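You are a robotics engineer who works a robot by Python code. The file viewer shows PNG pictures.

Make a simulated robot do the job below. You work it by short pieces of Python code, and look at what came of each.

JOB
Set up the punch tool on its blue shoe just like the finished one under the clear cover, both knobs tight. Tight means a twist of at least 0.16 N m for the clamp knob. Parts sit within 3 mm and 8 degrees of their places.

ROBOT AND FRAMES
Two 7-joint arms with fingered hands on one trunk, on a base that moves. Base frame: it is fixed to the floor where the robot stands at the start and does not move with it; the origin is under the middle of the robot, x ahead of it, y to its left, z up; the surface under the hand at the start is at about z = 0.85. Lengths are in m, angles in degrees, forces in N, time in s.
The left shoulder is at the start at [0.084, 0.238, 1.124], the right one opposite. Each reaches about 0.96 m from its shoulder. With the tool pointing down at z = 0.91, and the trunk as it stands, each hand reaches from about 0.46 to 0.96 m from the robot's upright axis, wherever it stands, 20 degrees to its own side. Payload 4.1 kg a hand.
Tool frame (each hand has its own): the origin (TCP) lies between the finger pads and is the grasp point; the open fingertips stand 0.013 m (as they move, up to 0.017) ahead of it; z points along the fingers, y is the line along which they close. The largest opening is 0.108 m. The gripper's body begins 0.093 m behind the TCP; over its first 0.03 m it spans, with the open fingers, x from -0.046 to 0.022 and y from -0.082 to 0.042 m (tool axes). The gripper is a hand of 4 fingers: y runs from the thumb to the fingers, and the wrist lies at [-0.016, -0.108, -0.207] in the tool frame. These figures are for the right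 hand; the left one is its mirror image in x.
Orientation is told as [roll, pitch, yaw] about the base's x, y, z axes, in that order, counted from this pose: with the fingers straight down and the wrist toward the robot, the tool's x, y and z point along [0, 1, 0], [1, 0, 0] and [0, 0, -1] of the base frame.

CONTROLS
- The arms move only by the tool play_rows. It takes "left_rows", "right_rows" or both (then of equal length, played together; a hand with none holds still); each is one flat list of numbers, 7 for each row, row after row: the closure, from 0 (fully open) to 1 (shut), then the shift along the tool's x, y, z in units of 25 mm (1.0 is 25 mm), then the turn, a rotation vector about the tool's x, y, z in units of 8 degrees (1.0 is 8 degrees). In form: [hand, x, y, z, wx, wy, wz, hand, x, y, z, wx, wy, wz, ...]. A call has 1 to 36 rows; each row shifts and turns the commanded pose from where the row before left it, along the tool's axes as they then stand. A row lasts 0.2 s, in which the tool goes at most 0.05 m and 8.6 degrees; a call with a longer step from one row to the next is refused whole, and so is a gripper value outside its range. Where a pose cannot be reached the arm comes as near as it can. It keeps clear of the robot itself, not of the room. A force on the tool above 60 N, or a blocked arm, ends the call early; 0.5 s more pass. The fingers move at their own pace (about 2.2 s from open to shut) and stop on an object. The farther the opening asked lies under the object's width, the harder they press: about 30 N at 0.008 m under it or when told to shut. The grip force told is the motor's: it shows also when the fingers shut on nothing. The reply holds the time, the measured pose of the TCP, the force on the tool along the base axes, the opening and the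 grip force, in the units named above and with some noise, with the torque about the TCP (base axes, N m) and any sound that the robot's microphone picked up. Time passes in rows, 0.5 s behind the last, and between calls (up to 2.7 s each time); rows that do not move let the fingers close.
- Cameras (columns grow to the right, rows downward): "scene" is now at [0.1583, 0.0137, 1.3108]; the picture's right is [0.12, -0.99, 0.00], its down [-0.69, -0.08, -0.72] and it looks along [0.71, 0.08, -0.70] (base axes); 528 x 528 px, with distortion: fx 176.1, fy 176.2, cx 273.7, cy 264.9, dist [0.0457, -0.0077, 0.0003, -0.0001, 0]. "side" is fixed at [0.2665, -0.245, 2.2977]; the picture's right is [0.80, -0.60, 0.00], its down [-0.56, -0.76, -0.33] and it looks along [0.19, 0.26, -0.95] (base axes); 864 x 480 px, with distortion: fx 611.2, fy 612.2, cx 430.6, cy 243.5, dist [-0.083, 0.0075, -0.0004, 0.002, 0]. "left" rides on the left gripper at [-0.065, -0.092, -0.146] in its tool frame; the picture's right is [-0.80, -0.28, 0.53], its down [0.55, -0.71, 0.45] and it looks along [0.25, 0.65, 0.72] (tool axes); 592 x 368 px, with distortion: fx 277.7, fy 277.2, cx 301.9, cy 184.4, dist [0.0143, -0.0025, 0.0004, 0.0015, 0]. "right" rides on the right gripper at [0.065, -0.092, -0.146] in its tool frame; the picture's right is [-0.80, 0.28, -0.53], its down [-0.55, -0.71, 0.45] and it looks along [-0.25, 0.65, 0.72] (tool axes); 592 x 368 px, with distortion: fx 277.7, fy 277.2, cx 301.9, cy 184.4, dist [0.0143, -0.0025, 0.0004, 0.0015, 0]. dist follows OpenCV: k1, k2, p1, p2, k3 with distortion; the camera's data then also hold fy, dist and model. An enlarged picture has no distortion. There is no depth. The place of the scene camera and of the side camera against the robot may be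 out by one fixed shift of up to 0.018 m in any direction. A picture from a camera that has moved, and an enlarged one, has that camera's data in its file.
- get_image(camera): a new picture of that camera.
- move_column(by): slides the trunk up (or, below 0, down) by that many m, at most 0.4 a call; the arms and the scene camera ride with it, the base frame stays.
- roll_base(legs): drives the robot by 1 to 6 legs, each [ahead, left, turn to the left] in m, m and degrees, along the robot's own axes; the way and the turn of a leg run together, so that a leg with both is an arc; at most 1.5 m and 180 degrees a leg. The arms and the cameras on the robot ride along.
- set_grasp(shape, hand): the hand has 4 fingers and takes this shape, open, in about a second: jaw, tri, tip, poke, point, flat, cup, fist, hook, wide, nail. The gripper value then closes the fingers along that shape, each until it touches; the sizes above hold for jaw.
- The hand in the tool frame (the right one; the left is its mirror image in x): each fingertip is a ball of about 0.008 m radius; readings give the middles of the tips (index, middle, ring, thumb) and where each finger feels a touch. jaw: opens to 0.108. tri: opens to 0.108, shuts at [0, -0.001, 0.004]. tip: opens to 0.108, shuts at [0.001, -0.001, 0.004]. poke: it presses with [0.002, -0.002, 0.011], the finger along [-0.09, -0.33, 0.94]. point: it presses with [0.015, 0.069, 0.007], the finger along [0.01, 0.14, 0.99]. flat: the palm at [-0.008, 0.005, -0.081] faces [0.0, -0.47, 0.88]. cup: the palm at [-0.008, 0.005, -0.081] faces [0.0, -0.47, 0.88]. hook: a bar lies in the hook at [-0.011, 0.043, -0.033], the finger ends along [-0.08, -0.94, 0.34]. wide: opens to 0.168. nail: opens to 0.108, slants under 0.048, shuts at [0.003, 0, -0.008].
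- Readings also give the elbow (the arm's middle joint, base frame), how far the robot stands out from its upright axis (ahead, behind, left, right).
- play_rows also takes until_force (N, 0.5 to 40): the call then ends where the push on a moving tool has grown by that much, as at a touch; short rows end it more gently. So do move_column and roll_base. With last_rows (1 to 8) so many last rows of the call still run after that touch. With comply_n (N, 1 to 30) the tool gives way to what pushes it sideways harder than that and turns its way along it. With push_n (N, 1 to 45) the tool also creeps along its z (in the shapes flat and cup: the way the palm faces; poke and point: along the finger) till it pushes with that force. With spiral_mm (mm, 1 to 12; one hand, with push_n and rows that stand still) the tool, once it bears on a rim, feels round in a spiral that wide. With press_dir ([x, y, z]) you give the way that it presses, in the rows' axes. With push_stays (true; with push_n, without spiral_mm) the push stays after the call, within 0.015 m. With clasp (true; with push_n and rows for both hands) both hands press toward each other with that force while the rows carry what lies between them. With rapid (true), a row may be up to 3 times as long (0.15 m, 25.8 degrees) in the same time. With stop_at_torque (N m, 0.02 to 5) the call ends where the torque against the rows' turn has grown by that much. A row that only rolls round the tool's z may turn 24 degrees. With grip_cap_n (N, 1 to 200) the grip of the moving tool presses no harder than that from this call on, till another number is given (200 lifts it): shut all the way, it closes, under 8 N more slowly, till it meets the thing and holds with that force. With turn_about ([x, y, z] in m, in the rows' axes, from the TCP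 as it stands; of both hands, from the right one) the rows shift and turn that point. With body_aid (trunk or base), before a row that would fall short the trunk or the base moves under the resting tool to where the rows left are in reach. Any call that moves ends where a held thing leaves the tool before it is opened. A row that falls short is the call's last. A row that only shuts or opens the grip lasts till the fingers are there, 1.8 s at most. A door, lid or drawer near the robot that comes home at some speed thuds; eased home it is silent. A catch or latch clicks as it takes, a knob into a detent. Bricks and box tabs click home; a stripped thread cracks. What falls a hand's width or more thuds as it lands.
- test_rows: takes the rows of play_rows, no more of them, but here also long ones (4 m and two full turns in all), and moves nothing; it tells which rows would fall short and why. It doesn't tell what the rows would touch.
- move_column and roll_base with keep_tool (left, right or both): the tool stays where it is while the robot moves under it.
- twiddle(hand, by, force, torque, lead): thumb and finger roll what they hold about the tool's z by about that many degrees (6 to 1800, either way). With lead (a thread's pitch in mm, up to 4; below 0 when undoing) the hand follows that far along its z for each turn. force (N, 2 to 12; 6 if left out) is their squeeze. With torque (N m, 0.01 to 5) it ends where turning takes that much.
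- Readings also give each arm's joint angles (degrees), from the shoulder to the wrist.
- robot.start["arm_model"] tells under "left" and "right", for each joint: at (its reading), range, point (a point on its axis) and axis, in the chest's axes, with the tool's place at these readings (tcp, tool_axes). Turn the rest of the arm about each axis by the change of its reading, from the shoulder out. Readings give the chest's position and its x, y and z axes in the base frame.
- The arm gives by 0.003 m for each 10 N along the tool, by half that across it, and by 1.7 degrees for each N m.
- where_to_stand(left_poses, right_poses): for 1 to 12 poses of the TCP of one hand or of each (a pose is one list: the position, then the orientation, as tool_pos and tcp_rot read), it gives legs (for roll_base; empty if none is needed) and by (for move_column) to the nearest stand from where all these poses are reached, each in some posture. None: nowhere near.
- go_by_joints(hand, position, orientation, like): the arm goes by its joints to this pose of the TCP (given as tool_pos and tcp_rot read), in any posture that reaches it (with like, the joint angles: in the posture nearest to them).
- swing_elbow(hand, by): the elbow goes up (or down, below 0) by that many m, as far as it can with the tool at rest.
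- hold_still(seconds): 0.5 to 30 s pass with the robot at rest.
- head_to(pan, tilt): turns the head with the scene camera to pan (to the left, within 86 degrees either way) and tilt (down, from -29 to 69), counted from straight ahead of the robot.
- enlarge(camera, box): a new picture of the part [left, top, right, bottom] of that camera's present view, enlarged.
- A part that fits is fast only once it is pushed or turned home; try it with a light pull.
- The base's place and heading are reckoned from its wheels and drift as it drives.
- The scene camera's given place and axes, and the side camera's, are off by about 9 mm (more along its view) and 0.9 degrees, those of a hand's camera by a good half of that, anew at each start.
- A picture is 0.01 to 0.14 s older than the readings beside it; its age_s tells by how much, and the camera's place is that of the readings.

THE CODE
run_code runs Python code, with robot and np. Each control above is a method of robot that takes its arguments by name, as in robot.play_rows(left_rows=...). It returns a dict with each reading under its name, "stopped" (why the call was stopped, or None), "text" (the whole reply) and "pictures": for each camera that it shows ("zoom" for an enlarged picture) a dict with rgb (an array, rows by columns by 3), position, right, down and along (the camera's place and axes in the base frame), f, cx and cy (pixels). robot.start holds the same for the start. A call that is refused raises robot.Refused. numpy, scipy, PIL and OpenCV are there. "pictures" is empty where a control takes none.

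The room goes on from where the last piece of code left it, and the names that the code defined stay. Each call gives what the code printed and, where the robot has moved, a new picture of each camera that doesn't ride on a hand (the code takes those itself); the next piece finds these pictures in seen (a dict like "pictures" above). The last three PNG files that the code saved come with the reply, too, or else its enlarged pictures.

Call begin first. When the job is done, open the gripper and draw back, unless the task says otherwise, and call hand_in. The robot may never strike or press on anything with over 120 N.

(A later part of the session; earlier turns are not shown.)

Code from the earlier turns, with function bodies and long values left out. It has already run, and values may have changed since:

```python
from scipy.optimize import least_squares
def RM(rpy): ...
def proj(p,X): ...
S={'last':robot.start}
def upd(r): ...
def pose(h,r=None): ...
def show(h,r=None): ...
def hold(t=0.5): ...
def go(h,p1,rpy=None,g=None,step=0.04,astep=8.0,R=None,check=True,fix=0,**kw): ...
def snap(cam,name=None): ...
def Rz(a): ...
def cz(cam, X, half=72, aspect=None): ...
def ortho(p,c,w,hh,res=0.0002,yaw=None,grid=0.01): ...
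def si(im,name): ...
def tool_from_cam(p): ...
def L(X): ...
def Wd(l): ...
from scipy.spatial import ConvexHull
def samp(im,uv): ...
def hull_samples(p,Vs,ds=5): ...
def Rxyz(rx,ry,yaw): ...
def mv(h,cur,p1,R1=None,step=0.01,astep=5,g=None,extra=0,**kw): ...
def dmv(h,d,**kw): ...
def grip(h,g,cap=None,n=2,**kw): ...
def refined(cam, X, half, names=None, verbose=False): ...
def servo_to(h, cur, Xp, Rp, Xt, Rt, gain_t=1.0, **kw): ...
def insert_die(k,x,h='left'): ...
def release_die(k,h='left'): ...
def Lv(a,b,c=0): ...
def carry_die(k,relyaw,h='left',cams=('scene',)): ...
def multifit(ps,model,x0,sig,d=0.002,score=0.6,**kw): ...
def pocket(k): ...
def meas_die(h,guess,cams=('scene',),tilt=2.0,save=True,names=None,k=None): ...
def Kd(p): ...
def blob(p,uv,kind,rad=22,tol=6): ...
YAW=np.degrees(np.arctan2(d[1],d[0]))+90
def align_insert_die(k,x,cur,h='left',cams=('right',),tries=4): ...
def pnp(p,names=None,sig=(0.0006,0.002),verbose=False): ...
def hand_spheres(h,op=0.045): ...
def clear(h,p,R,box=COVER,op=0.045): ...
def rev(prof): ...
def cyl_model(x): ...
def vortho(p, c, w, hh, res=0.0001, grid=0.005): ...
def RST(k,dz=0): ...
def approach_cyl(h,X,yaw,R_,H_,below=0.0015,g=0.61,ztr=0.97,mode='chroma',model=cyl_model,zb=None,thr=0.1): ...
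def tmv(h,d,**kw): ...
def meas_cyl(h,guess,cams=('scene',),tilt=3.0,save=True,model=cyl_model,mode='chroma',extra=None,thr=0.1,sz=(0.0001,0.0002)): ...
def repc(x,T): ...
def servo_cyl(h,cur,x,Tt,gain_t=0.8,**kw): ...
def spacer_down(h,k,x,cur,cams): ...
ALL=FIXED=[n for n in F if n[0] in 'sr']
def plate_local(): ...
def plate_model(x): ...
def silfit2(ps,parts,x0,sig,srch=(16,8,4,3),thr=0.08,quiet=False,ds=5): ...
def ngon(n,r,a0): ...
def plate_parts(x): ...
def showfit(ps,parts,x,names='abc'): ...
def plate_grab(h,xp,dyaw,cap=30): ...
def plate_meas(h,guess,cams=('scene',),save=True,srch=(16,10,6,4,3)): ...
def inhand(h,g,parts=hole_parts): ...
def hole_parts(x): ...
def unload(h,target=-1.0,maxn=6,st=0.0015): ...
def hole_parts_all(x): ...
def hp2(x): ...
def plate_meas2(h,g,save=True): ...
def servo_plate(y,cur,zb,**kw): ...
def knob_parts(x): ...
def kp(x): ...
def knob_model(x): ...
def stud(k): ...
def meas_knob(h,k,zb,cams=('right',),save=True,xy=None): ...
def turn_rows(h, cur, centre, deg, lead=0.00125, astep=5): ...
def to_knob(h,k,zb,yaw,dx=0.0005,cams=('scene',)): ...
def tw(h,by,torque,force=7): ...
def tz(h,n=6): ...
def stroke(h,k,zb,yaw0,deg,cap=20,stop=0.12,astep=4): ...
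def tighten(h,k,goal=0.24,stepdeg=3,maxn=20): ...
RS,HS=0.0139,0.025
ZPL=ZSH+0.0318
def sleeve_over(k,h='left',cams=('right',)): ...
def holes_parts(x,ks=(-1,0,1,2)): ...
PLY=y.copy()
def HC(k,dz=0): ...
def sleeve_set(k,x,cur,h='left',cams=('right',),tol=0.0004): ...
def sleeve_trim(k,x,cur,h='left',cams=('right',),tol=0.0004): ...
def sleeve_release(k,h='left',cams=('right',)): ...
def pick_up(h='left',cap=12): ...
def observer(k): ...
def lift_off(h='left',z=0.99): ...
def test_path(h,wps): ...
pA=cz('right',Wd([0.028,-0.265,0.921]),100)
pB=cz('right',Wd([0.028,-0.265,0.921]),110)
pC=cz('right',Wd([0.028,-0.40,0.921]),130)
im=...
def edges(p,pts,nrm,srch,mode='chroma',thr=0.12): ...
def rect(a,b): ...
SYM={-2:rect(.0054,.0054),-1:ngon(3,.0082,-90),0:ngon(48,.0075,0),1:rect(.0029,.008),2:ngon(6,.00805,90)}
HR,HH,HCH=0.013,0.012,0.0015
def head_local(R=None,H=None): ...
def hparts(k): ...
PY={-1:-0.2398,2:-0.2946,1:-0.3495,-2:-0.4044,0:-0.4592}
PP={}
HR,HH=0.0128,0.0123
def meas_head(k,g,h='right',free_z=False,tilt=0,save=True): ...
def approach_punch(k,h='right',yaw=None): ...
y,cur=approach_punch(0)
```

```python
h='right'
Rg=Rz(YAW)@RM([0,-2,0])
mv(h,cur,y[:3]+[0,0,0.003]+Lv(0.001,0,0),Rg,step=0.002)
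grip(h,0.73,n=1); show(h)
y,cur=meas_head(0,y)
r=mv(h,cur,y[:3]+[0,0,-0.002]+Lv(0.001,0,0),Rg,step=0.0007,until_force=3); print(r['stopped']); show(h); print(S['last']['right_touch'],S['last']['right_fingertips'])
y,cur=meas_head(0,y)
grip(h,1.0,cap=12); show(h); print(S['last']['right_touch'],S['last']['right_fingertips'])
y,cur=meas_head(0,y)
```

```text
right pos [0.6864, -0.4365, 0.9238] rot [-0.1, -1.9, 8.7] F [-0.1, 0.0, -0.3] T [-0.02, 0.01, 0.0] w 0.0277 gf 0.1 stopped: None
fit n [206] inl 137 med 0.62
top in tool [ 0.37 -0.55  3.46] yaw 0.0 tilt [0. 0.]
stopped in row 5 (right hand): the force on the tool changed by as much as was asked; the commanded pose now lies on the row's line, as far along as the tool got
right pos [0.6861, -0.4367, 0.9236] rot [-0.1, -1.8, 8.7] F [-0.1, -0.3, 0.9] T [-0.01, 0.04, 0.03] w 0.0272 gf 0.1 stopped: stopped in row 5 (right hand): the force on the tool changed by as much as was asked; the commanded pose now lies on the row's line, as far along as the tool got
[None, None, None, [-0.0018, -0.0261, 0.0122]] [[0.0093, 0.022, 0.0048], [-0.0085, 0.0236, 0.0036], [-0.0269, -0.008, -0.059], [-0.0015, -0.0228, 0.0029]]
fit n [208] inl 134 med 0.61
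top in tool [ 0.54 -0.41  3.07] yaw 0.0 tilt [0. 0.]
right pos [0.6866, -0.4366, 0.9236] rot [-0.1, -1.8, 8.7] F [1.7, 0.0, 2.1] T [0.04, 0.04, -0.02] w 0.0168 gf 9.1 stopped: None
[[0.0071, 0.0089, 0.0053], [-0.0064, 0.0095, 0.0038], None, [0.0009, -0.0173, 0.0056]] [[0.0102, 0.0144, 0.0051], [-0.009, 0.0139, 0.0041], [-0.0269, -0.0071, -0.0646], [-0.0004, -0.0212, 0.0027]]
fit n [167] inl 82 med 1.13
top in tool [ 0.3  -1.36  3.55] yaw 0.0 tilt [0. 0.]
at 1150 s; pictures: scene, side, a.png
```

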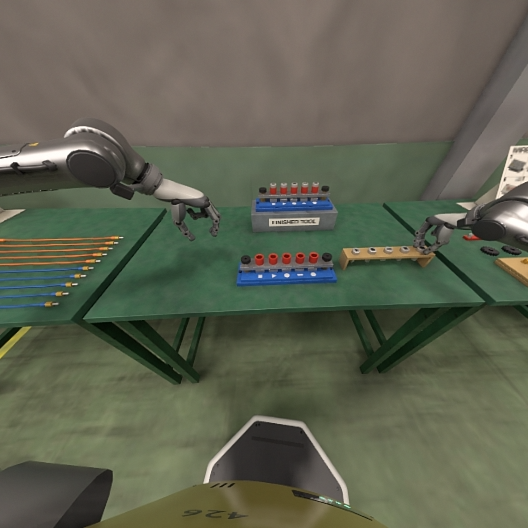

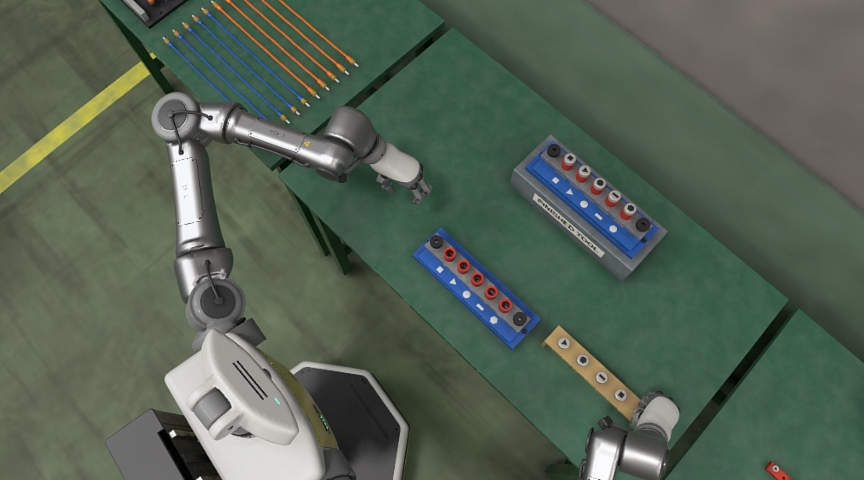

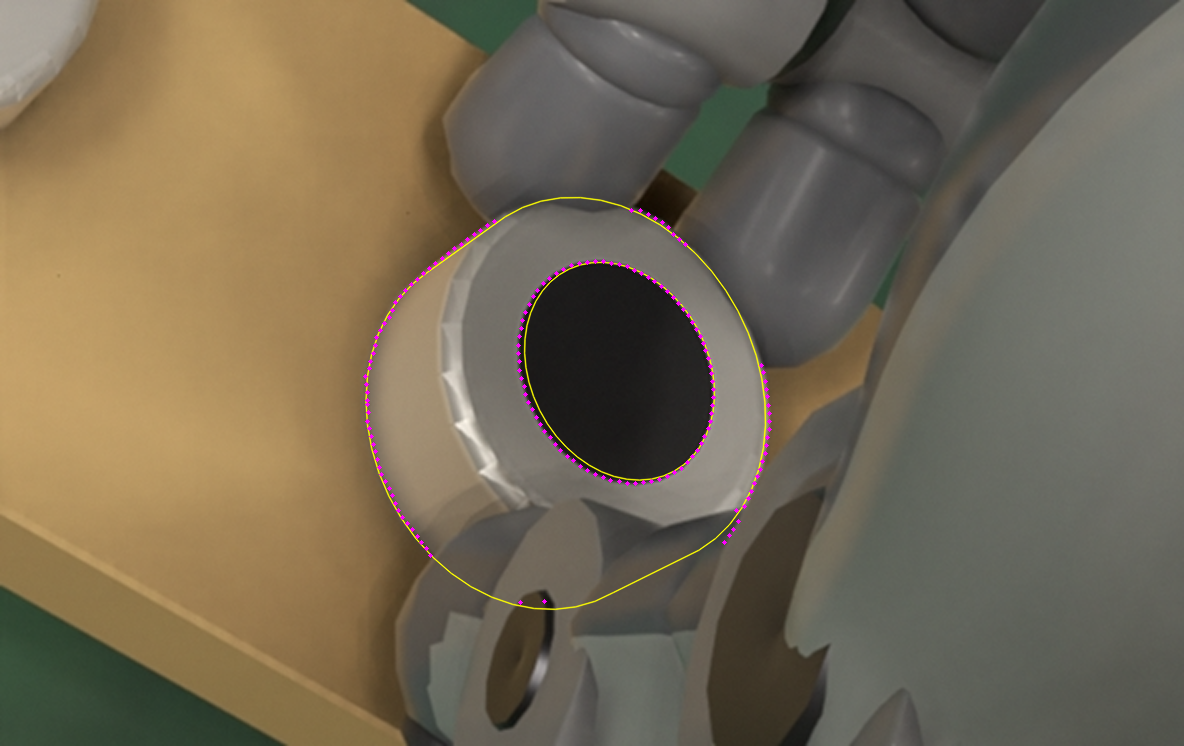

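```python
dmv(h,[0,0,0.008],step=0.002); show(h); print(S['last']['right_touch'],S['last']['right_fingertips'])
def guess_from_tool(y,cur0,h='right'):
    c=pose(h); g=y.copy(); g[:3]=c[0]+c[1]@(cur0[1].T@(y[:3]-cur0[0])); return g
y1,cur1=meas_head(0,guess_from_tool(y,cur),free_z=True,tilt=3,save=False)
hold(4); print(S['last']['right_mean force'],S['last']['right_touch'],S['last']['right_fingertips'],S['last']['right_gripper_width'])
y1,cur1=meas_head(0,y1,free_z=True,tilt=3)
si(cz('scene',y1[:3]-[0,0,0.02],30)['rgb'],'b.png')
```

```text
right pos [0.6874, -0.4373, 0.9294] rot [-0.1, -1.9, 8.7] F [1.0, -0.1, -1.0] T [-0.03, 0.01, 0.01] w 0.0157 gf 8.6 stopped: None
[[0.0068, 0.0089, 0.0052], [-0.0059, 0.0093, 0.0044], None, [0.0001, -0.0151, 0.0025]] [[0.0107, 0.0135, 0.0048], [-0.0106, 0.0142, 0.0043], [-0.0269, -0.0052, -0.0715], [-0.0004, -0.0212, 0.0027]]
fit n [168] inl 149 med 0.42
top in tool [ 1.11 -2.52  2.41] yaw 0.0 tilt [-0.14 -2.02]
[-0.08, 0.0, -0.98] [[0.0071, 0.0085, 0.0055], [-0.0062, 0.009, 0.0038], None, [0.0, -0.0147, 0.0027]] [[0.0107, 0.0135, 0.0048], [-0.0106, 0.0142, 0.0043], [-0.0269, -0.0052, -0.0715], [-0.0004, -0.0212, 0.0027]] 0.0158
fit n [167] inl 153 med 0.4
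top in tool [ 0.87 -2.9   2.26] yaw 0.0 tilt [ 0.37 -2.1 ]
at 1156 s; pictures: scene, side, a.png, b.png
```

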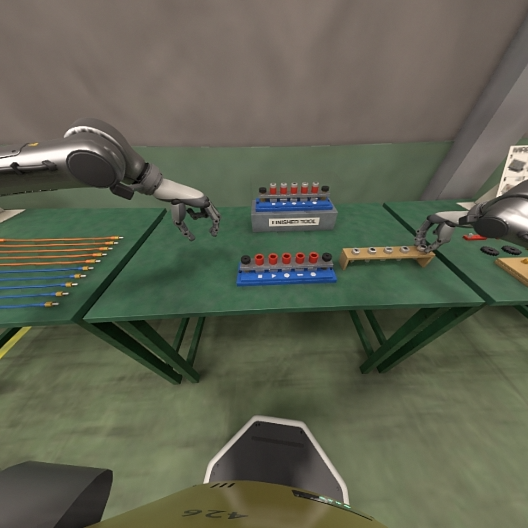

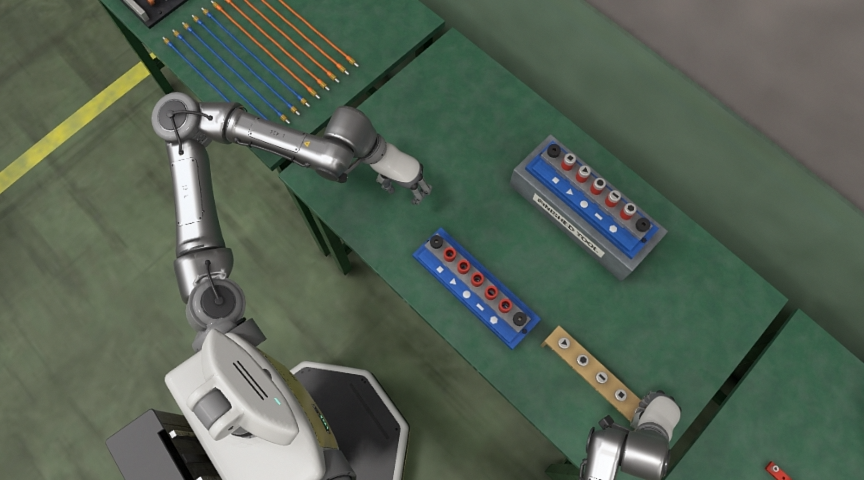

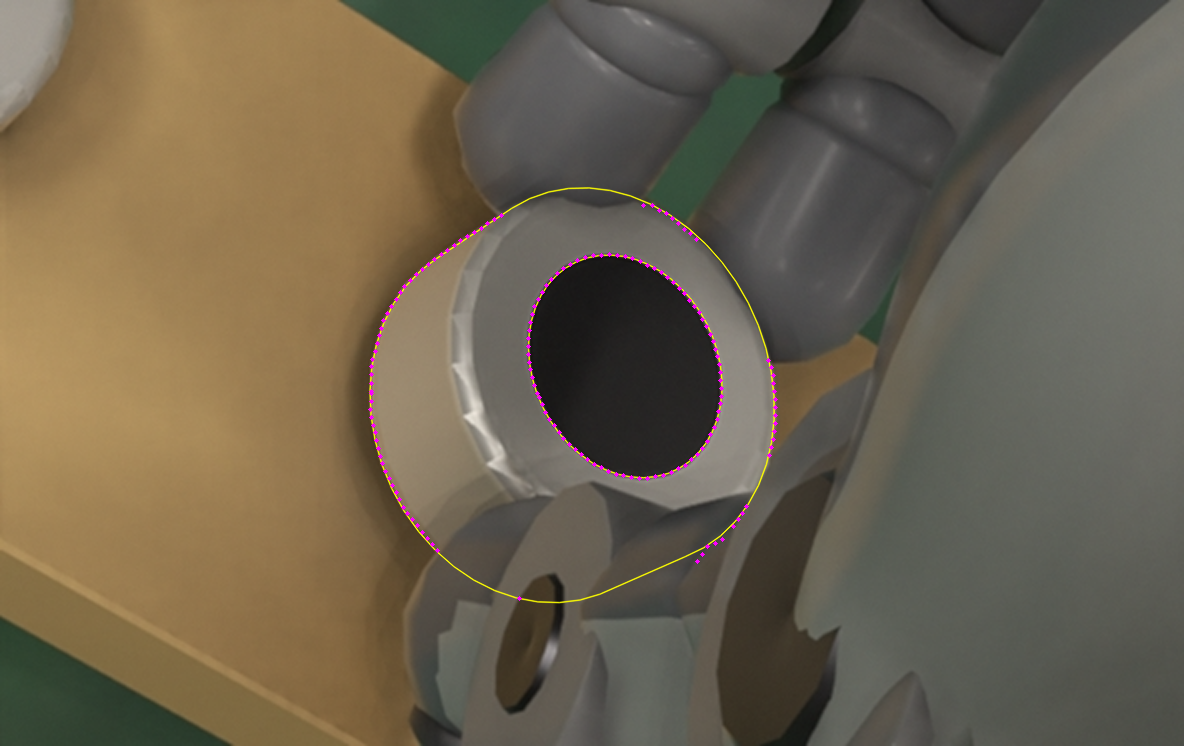

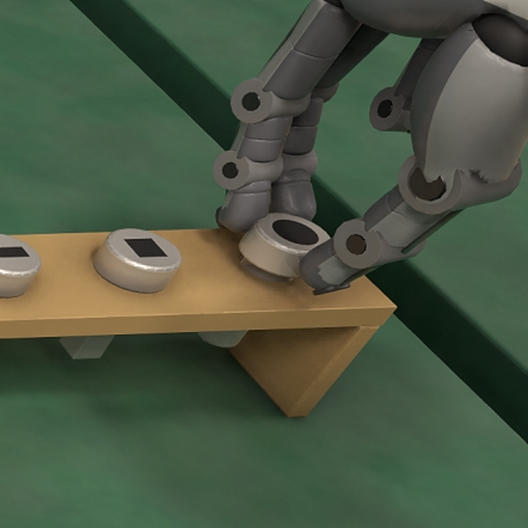

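```python
r=dmv(h,[0,0,0.05],step=0.003,until_force=4); print(r['stopped']); hold(1); show(h); print(S['last']['right_mean force'],S['last']['right_touch'])
c=pose(h)
p=cz('right',c[0]+[0,0,-0.02],80); si(p['rgb'],'a.png')
ps=cz('scene',c[0]+[0,0,-0.03],30); si(ps['rgb'],'b.png')
si(vortho(ps,c[0]+[0,0,-0.035],0.08,0.09),'c.png')
```

```text
None
right pos [0.6871, -0.437, 0.9798] rot [0.0, -1.9, 8.8] F [-0.3, -0.4, -1.9] T [-0.03, -0.02, -0.01] w 0.0158 gf 12.0 stopped: None
[-0.18, 0.06, -1.09] [[0.0074, 0.0086, 0.0047], [-0.0057, 0.0088, 0.004], None, [-0.0001, -0.0151, 0.0029]]
at 1160 s; pictures: scene, side, a.png, b.png, c.png
```

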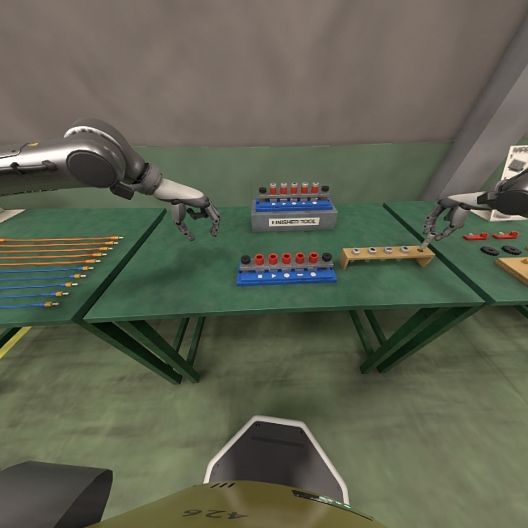

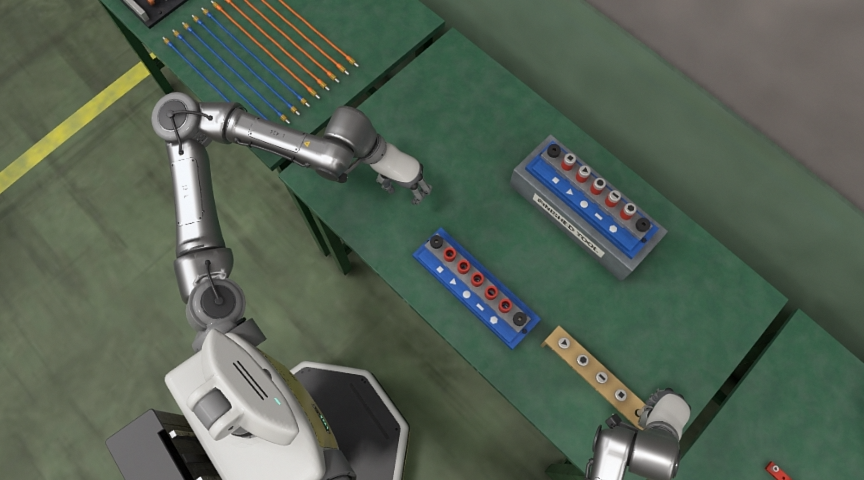

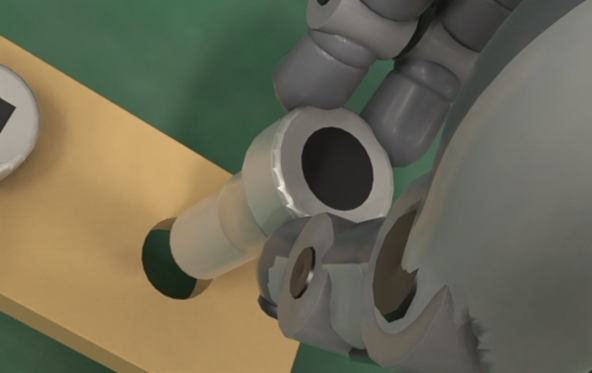

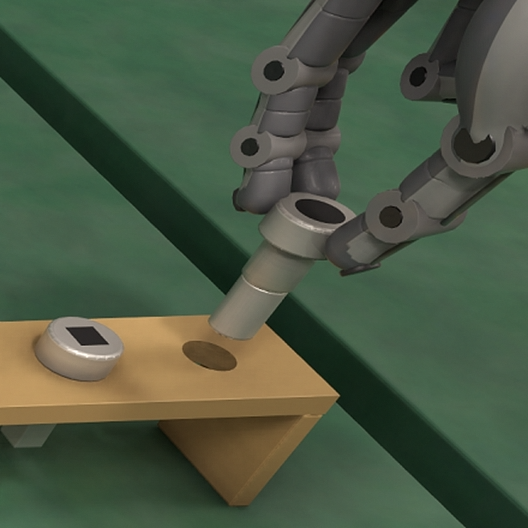

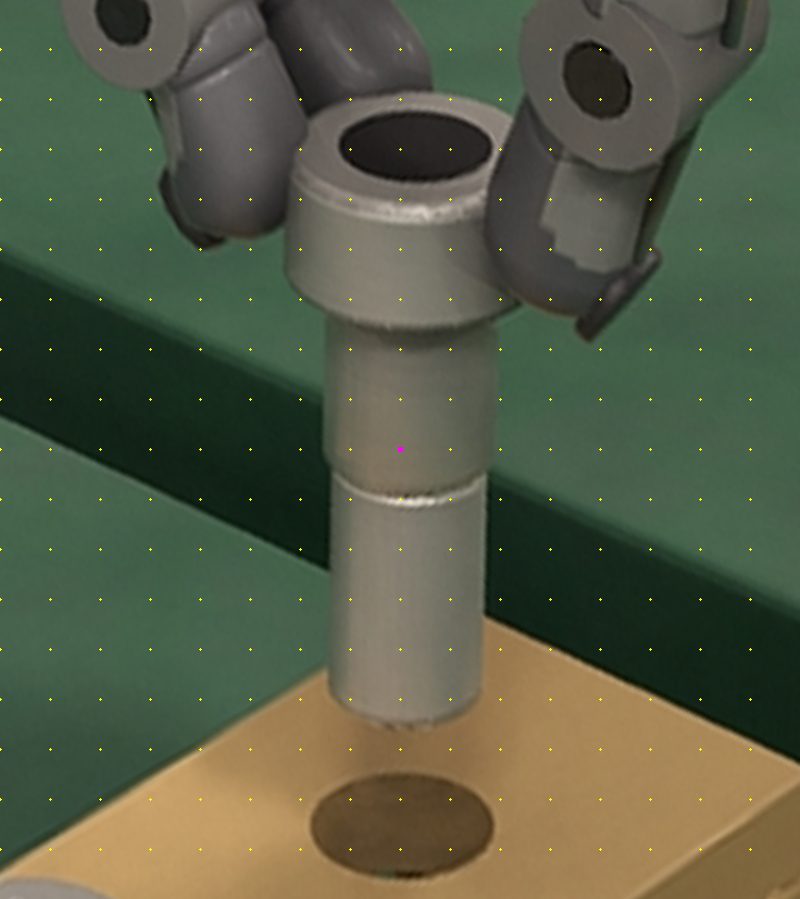

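```python
from matplotlib.path import Path as _P
```

```text
Traceback (most recent call last):
  File "code121", line 1, in <module>
    from matplotlib.path import Path as _P
ModuleNotFoundError: No module named 'matplotlib'
at 1160 s; pictures: none, as the robot has not moved
```

```python
c=pose(h); go(h,[c[0][0],c[0][1],1.015],step=0.012)
T=HC(0)
go(h,[T[0],T[1],1.015]+Lv(0.0025,-0.001,0),R=Rg,step=0.025,astep=4); show(h); print(S['last']['right_touch'])
c=pose(h); Xd=c[0]-[0,0,0.03]
pr=refined('right',Xd,80,ALL); pl=refined('left',Xd,80,ALL); pscn=refined('scene',Xd,30,ALL)
si(pr['rgb'],'a.png'); si(pl['rgb'],'b.png'); si(pscn['rgb'],'c.png'); print(S['pnp_left'],S['pnp_right'])
```

```text
right pos [0.5888, 0.0128, 1.0142] rot [0.1, -2.4, 8.7] F [1.0, 0.8, -1.0] T [0.01, 0.01, -0.01] w 0.0158 gf 12.1 stopped: None
[[0.0076, 0.0094, 0.0044], [-0.0057, 0.0095, 0.0039], None, [-0.0005, -0.0154, 0.0023]]
['s_sq', 's_tr', 's_ci', 's_sl', 's_hx', 'r_sl', 'r_hx'] ['s_sq', 's_tr', 's_ci', 's_sl', 'r_sq', 'r_tr', 'r_ci']
at 1167 s; pictures: scene, side, a.png, b.png, c.png
```

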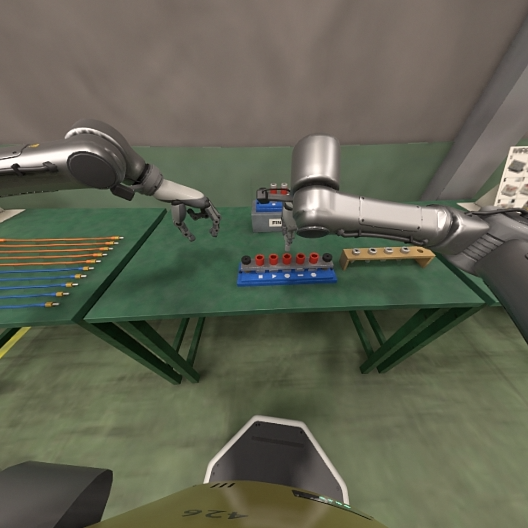

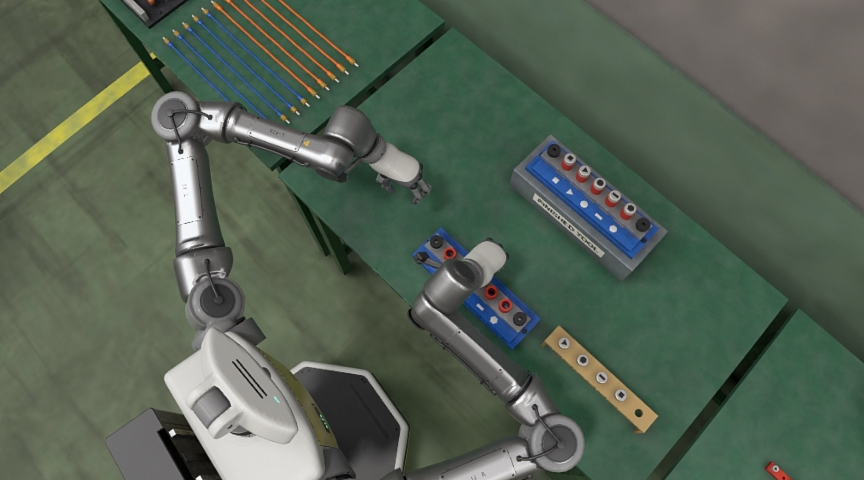

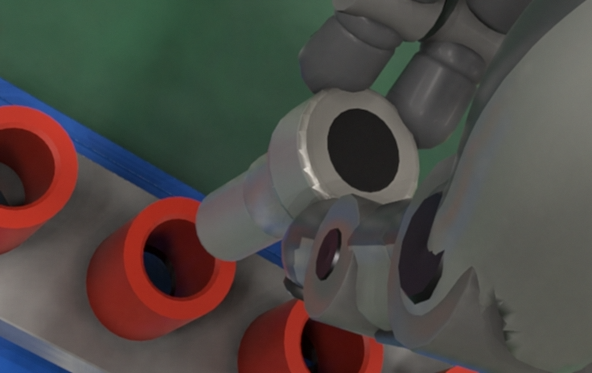

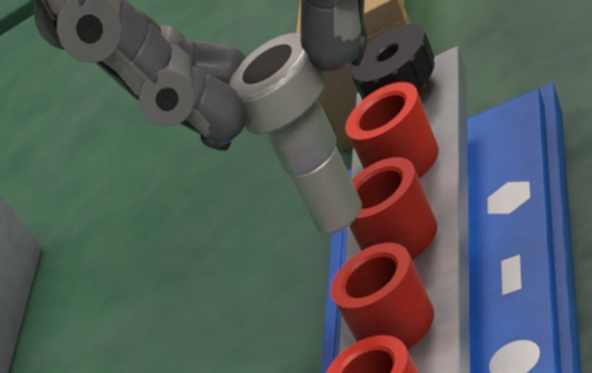

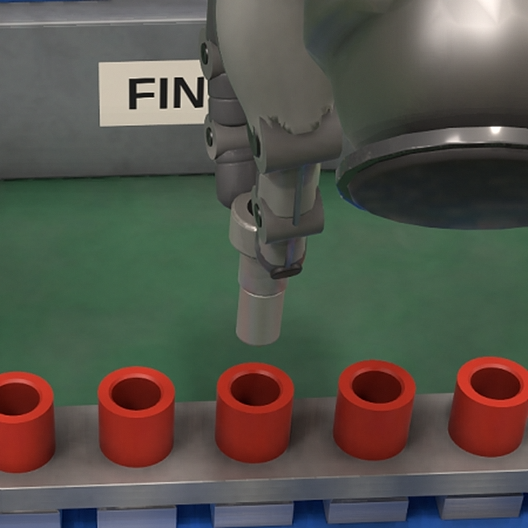

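```python
PD=np.array([0.055,0.032,0.0085,0.0128,0.0123,1.0,0.0005,1.0]) # total length, end of round shank, R1, head R, head H, profile scale, tip chamfer, symbol scale
def inset(P,d):
    # convex polygon moved in by d
    if len(P)>20: r=np.linalg.norm(P,axis=1,keepdims=True); return P*(1-d/r)
    out=[]
    for i in range(len(P)):
        a,b,c=P[i-1],P[i],P[(i+1)%len(P)]
        n1=np.array([(b-a)[1],-(b-a)[0]]); n1/=np.linalg.norm(n1); n1*=np.sign(n1@b)
        n2=np.array([(c-b)[1],-(c-b)[0]]); n2/=np.linalg.norm(n2); n2*=np.sign(n2@b)
        out.append(b-np.linalg.solve(np.array([n1,n2]),[d,d]))
    return np.array(out)
def pz_(P,z): return np.c_[P,np.full(len(P),z)]
def pparts(k):
    def f(x): # tip x,y,z,yaw,rx,ry, sizes
        LT,L1,R1,R,H,sc,ch,ss=x[6:14]; Rm=Rxyz(x[4],x[5],0)@Rz(x[3]); P=SYM[k]*sc
        V=[(pz_(SYM[k]*ss,LT),'dark'),
           (rev([(R,LT-H),(R,LT-0.001),(R-0.001,LT)]),'any'),
           (rev([(R1,LT-H),(R1,LT-L1+0.0007),(R1-0.0007,LT-L1)]),'any'),
           (np.vstack([pz_(P,LT-L1),pz_(P,ch),pz_(inset(P,ch),0)]),'any')]
        return [(v@Rm.T+x[:3],m) for v,m in V]
    return f
def inhull(uv,pts,mg=2.0):
    eq=ConvexHull(uv).equations; return (pts@eq[:,:2].T+eq[:,2]).max(1)<mg
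def silfit3(ps,parts,x0,sig,srch=(16,8,4,3),thr=0.07,quiet=False,ds=4,use=None,mask=None,xs=None):
    x0=np.array(x0,float);sig=np.array(sig,float);x=x0.copy() if xs is None else np.array(xs,float);fr=sig>0
    for sr in srch:
        D=[];PV=parts(x)
        for j,p in enumerate(ps):
            UV=[proj(p,v) for v,_ in PV]; H_,W_=p['rgb'].shape[:2]
            for i,(Vs,mode) in enumerate(PV):
                if use is not None and i not in use: continue
                uv=UV[i]
                hs=hull_samples(p,Vs,ds); a,b,t,n=hs[:,0].astype(int),hs[:,1].astype(int),hs[:,2:3],hs[:,3:5]
                pts=uv[a]*(1-t)+uv[b]*t
                m=(pts[:,0]>5)&(pts[:,0]<W_-5)&(pts[:,1]>5)&(pts[:,1]<H_-5)
                if i>0:
                    for i2 in range(1,len(PV)):
                        if i2!=i: m&=~inhull(UV[i2],pts)
                if mask is not None: m&=mask(p,i,pts,Vs[a]*(1-t)+Vs[b]*t)
                if not m.any(): continue
                a,b,t,n,pts=a[m],b[m],t[m],n[m],pts[m]
                off,ok=edges(p,pts,n,sr,mode,thr)
                if ok.any(): D.append((j,i,a[ok],b[ok],t[ok],n[ok],(pts+off[:,None]*n)[ok]))
        fs=max(0.5,sr/6)
        def res(y,raw=False):
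            xx=x0.copy();xx[fr]=x0[fr]+y*sig[fr];PV=parts(xx);e=[]
            for j,i,a,b,t,n,q in D:
                uv=proj(ps[j],PV[i][0]);e.append(((uv[a]*(1-t)+uv[b]*t-q)*n).sum(1))
            e=np.concatenate(e)
            if raw: return e
            return np.r_[np.sign(e)*np.sqrt(np.log1p((e/fs)**2)),y]
        s=least_squares(res,(x-x0)[fr]/sig[fr]); x=x0.copy(); x[fr]=x0[fr]+s.x*sig[fr]
    e=res(s.x,True); S['fite']=e
    S['pts']=[np.vstack([d[6] for d in D if d[0]==j]+[np.zeros((0,2))]) for j in range(len(ps))]
    if not quiet: print('fit n',[len(q) for q in S['pts']],'inl',(np.abs(e)<1).sum(),'med',np.median(np.abs(e)).round(2))
    return x
def tipmask(cur,h='right'):
    # leave out outline points that the finger ends hide
    tips=np.array(S['last'][h+'_fingertips'])[[0,1,3]]
    C=[(t_,0.0092) for t_ in tips]+[(tips[2]+np.array([0,-0.008,-0.010])*s_,0.0105) for s_ in (1,2,3)]
    def m(p,i,pts,X):
        d=X-p['position']; l=np.linalg.norm(d,axis=1); d/=l[:,None]; ok=np.ones(len(X),bool)
        for c_,r_ in C:
            w=cur[0]+cur[1]@c_-p['position']; s_=d@w; dist=np.sqrt(np.maximum(0,w@w-s_**2))
            ok&=~((dist<r_+0.0005)&(s_<l+0.004))
        return ok
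    return m
cur=tool_from_cam(pr)
top=cur[0]+cur[1]@np.array([0.001,-0.0027,0.0023])
g=np.r_[top-[0,0,PD[0]],YAW,0,0,PD]
ps_=[pr,pl,pscn]; mk=tipmask(cur)
y=silfit3(ps_,pparts(0),g,[.003,.003,.003,0,3,3,.003,.003,0,0,0,0,0,0],srch=(16,10,6),mask=mk)
y=silfit3(ps_,pparts(0),y,[.003,.003,.003,0,3,3,.003,.003,.0005,.0005,.001,.03,.0005,.03],srch=(6,4,3),mask=mk)
print((Rz(YAW).T@(y[:3]-T)*1000).round(2),y[3:6],y[6:]*1000); showfit(ps_,pparts(0),y)
```

```text
fit n [156, 128, 77] inl 269 med 0.55
fit n [158, 129, 76] inl 319 med 0.24
[ 0.39  0.78 51.25] [ 8.5469  1.356  -0.9745] [  53.1713   30.5713    8.6311   12.7357   12.2653 1030.0358   -0.0378 1010.3449]
at 1167 s; pictures: a.png, b.png, c.png
```

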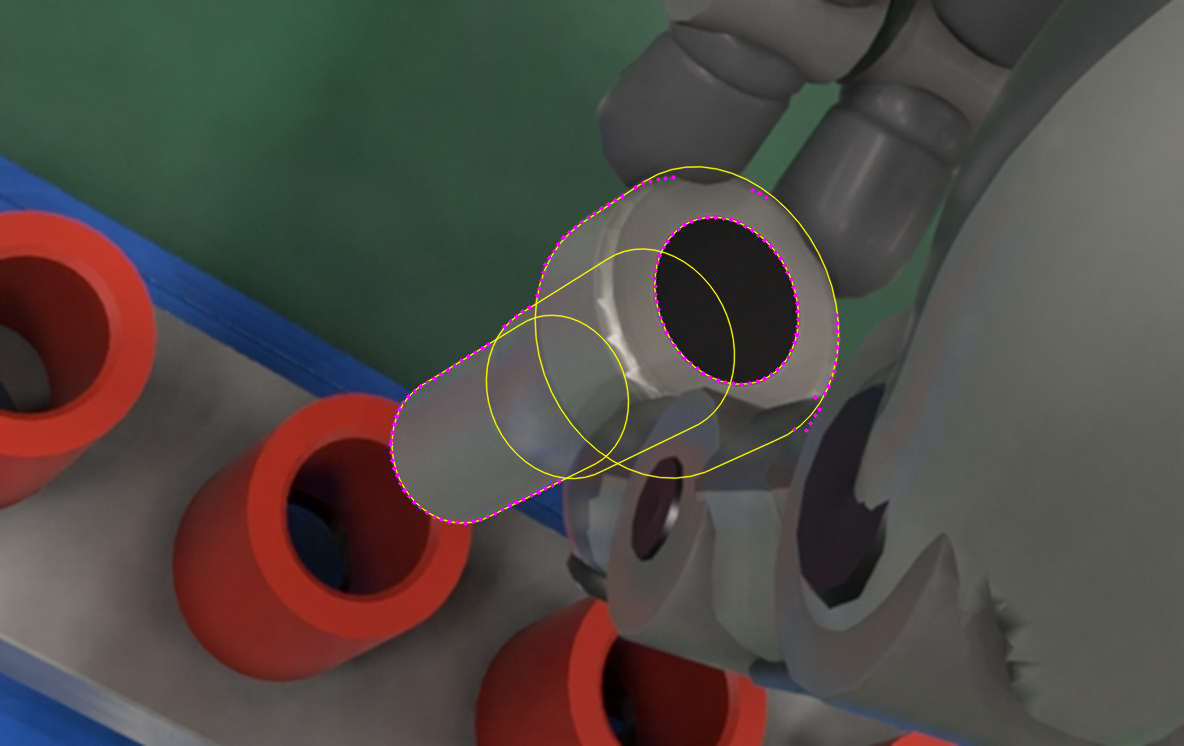

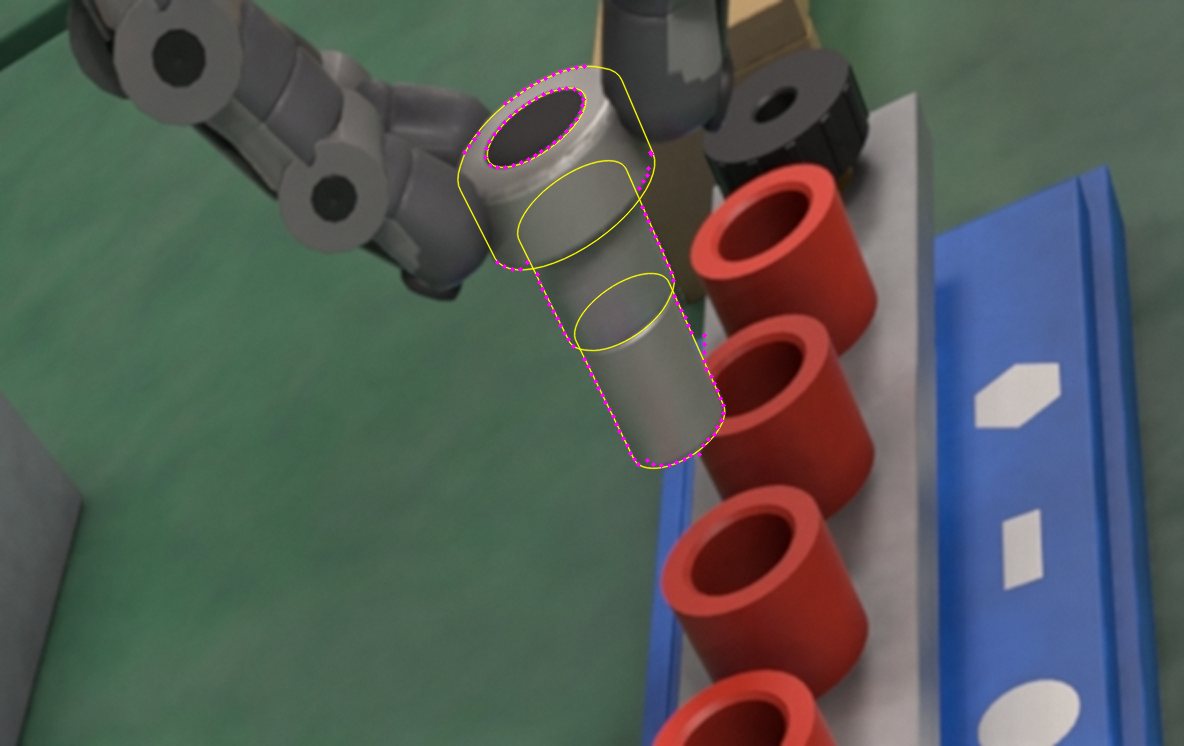

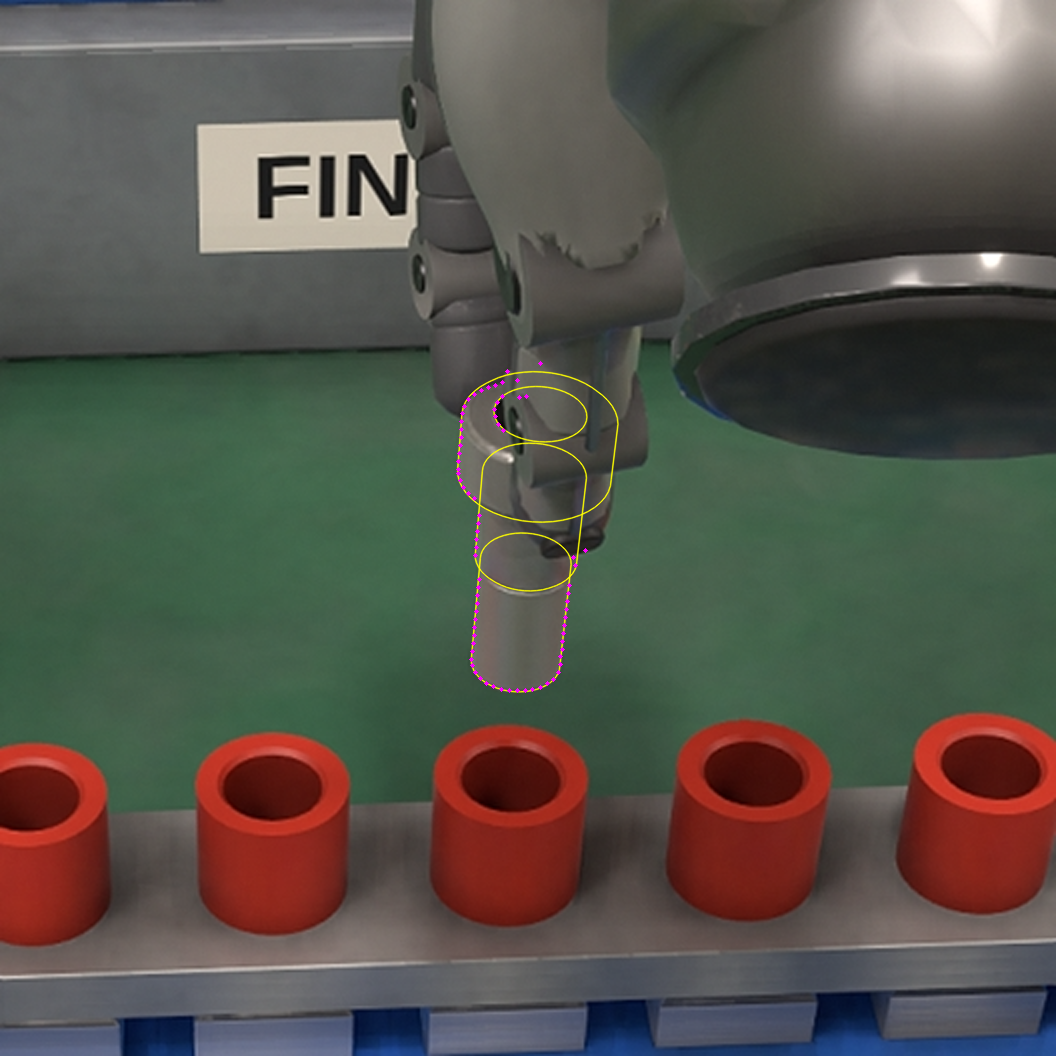

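```python
PD=np.array([0.0536,0.031,0.0086,0.01275,0.0123,1.02,0.0005,1.008])
def Rp(y): return Rxyz(y[4],y[5],0)@Rz(y[3])
def keep(y,cur): S['inhand']=(cur[1].T@(y[:3]-cur[0]),cur[1].T@Rp(y))
def predict(cur):
    t,Rr=S['inhand']; Rm=cur[1]@Rr; z=Rm[:,2]
    ry=np.degrees(np.arctan2(z[0],z[2])); rx=-np.degrees(np.arcsin(z[1]))
    M=Rxyz(rx,ry,0).T@Rm
    return np.r_[cur[0]+cur[1]@t,np.degrees(np.arctan2(M[1,0],M[0,0])),rx,ry,PD]
def rept(y,T,pre=''): print(pre,'tip err',(Rz(YAW).T@(y[:3]-T)*1000).round(2),'yaw',round(y[3]-PLY[3],2),'tilt',y[4:6].round(2))
def meas_punch(k,h='right',cams=('left','scene'),tilt=2.0,save=True,upd_=True,srch=(8,5,4,3),ysig=2):
    c=pose(h); Xd=c[0]-[0,0,0.027]
    ps=[refined(h,Xd,76,ALL)]+[refined(cm,Xd,26 if cm=='scene' else 66,ALL) for cm in cams]
    cur=tool_from_cam(ps[0]); g=predict(cur); tm=tipmask(cur,h)
    mk=lambda p,i,pts,X: tm(p,i,pts,X)&(X[:,2]>ZPL+HS+0.0015)
    y=silfit3(ps,pparts(k),g,[.002,.002,.002,ysig if k else 0,tilt,tilt]+[0]*8,srch=srch,mask=mk)
    rept(g,HC(k),'pred'); rept(y,HC(k),'meas')
    if save: showfit(ps,pparts(k),y)
    if upd_: keep(y,cur)
    S['pps']=ps
    return y,cur
def servo_p(k,y,cur,dz,h='right',off=(0,0),gain_t=0.9,**kw):
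    Rt=Rz(PLY[3]) if k else Rz(y[3])
    r=servo_to(h,cur,y[:3],Rp(y),HC(k,dz)+Lv(off[0],off[1],0),Rt,gain_t=gain_t,**kw)
    if r['stopped']: print('STOP',r['stopped'][:60]); show(h)
    return r
keep(y,cur)
servo_p(0,y,cur,0.030,step=0.005,extra=1,until_force=3)
y,cur=meas_punch(0)
```

```text
fit n [155, 142, 80] inl 344 med 0.22
pred tip err [ 0.35  0.46 30.81] yaw -0.11 tilt [0.12 0.1 ]
meas tip err [-0.11  0.65 30.28] yaw -0.11 tilt [0.36 0.52]
at 1168 s; pictures: scene, side, a.png, b.png, c.png
```

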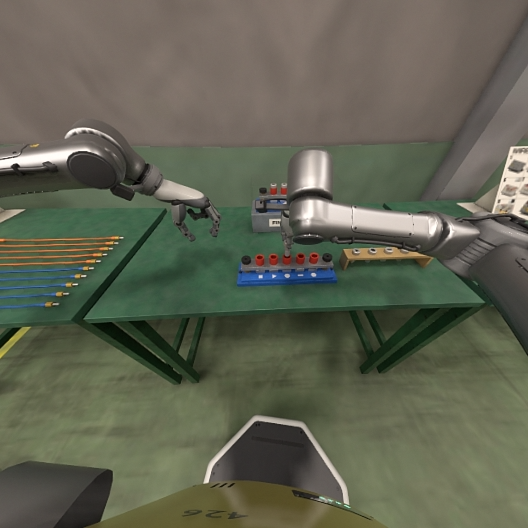

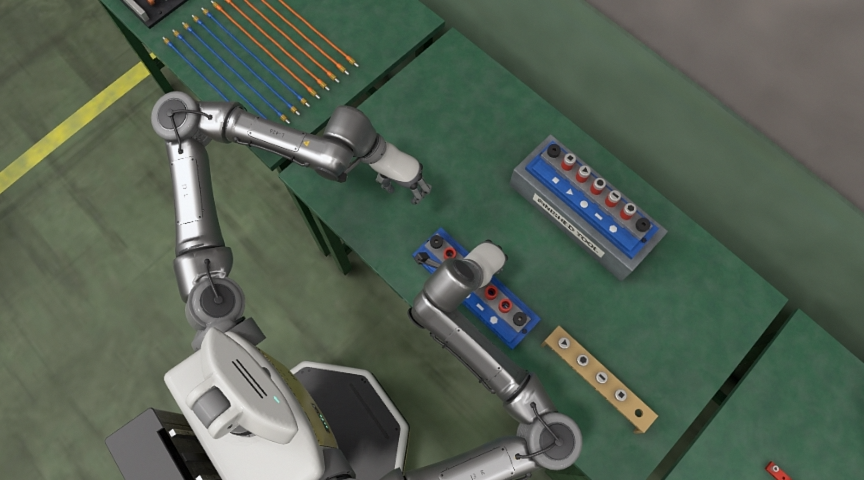

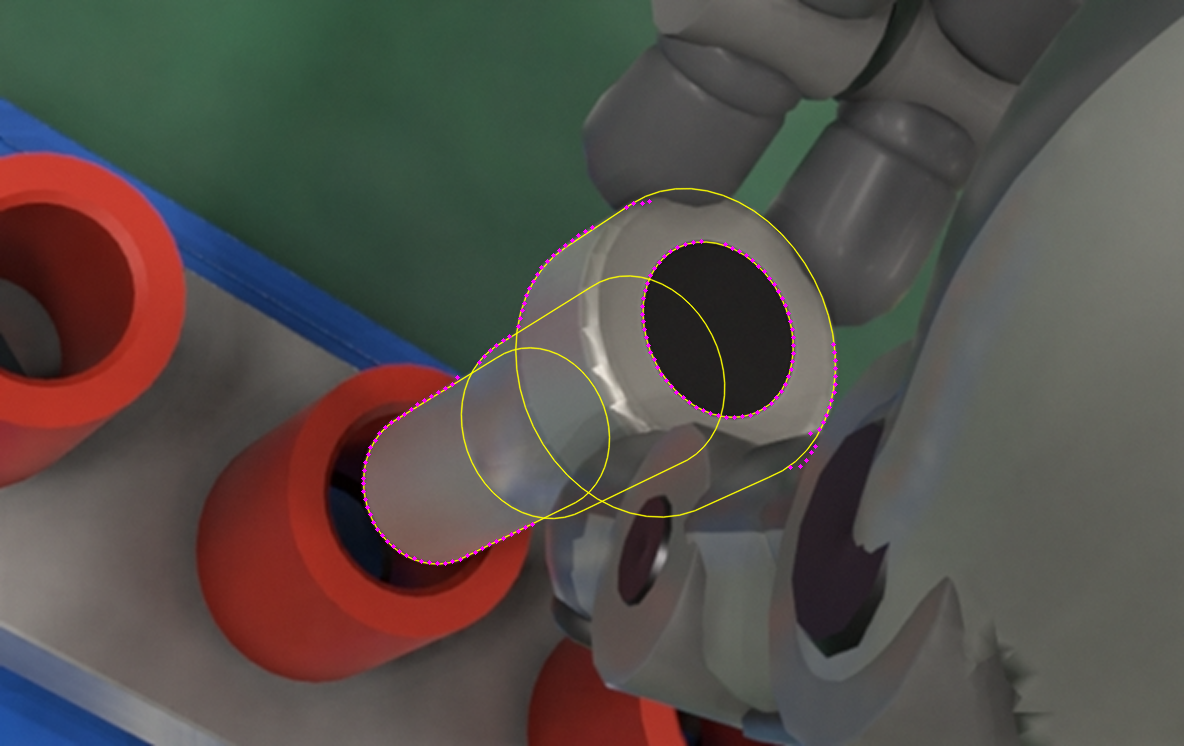

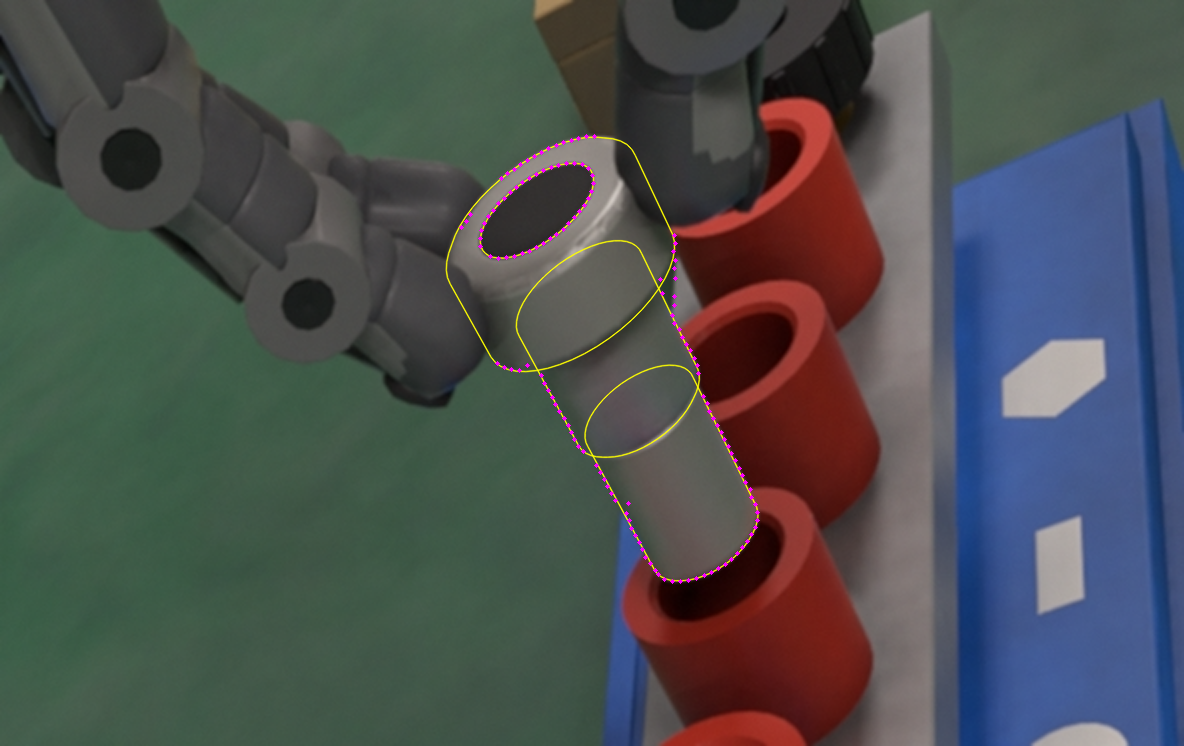

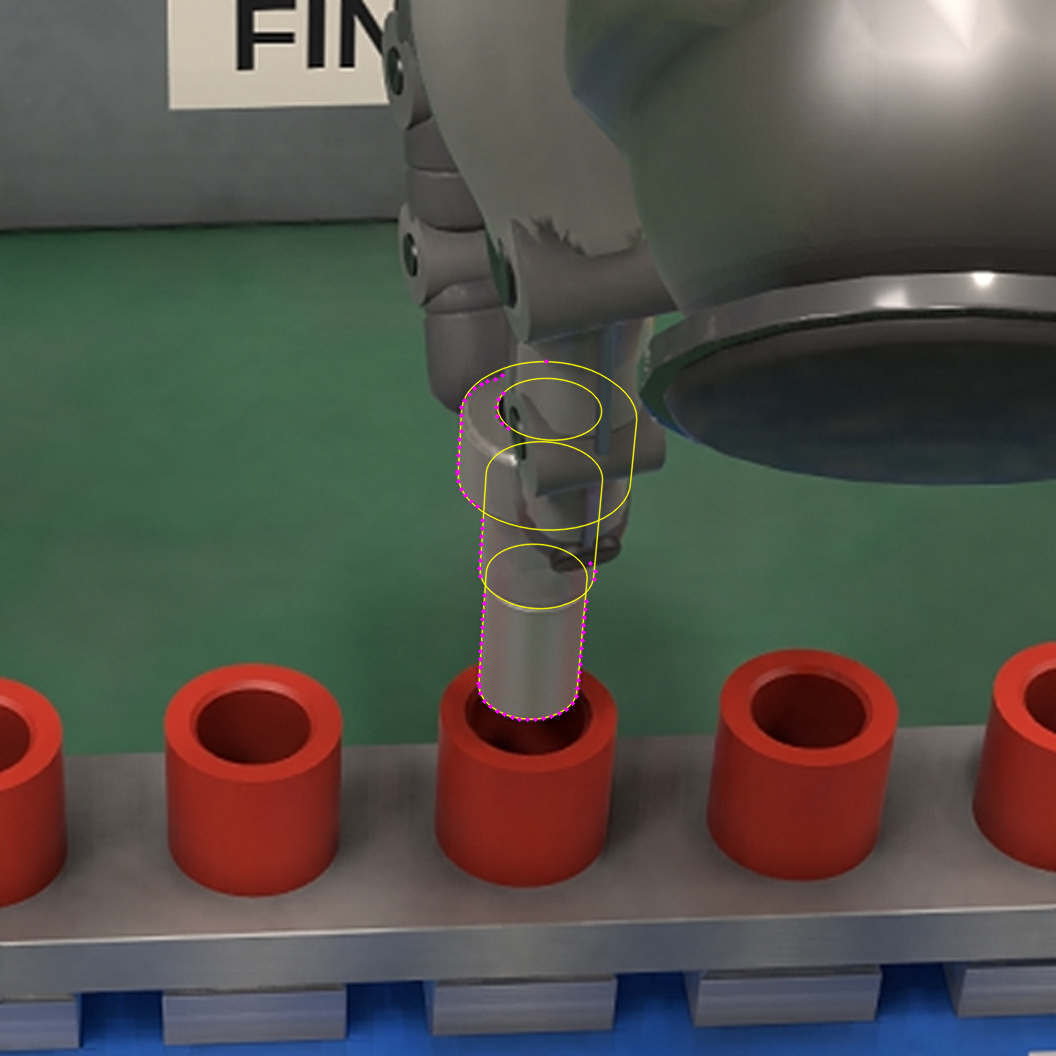

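```python
servo_p(0,y,cur,0.018,step=0.002,extra=1,until_force=2.5)
y,cur=meas_punch(0,tilt=0.7,save=False)
servo_p(0,y,cur,0.005,step=0.002,extra=1,until_force=2.5)
y,cur=meas_punch(0,tilt=0.4,upd_=False); show(h)
```

```text
fit n [117, 106, 51] inl 238 med 0.29
pred tip err [ 0.59  0.26 17.68] yaw -0.07 tilt [-0.27 -0.03]
meas tip err [ 1.26  0.12 17.75] yaw -0.07 tilt [-0.37 -0.88]
fit n [110, 88, 42] inl 208 med 0.25
pred tip err [0.48 0.78 5.58] yaw -0.09 tilt [ 0.01 -0.22]
meas tip err [-0.67  1.03  5.72] yaw -0.09 tilt [-0.27  1.06]
right pos [0.5898, 0.0143, 0.9692] rot [-1.2, -1.0, 8.7] F [0.1, -0.4, -0.8] T [0.01, 0.0, 0.0] w 0.0161 gf 12.1 stopped: None
at 1173 s; pictures: scene, side, a.png, b.png, c.png
```

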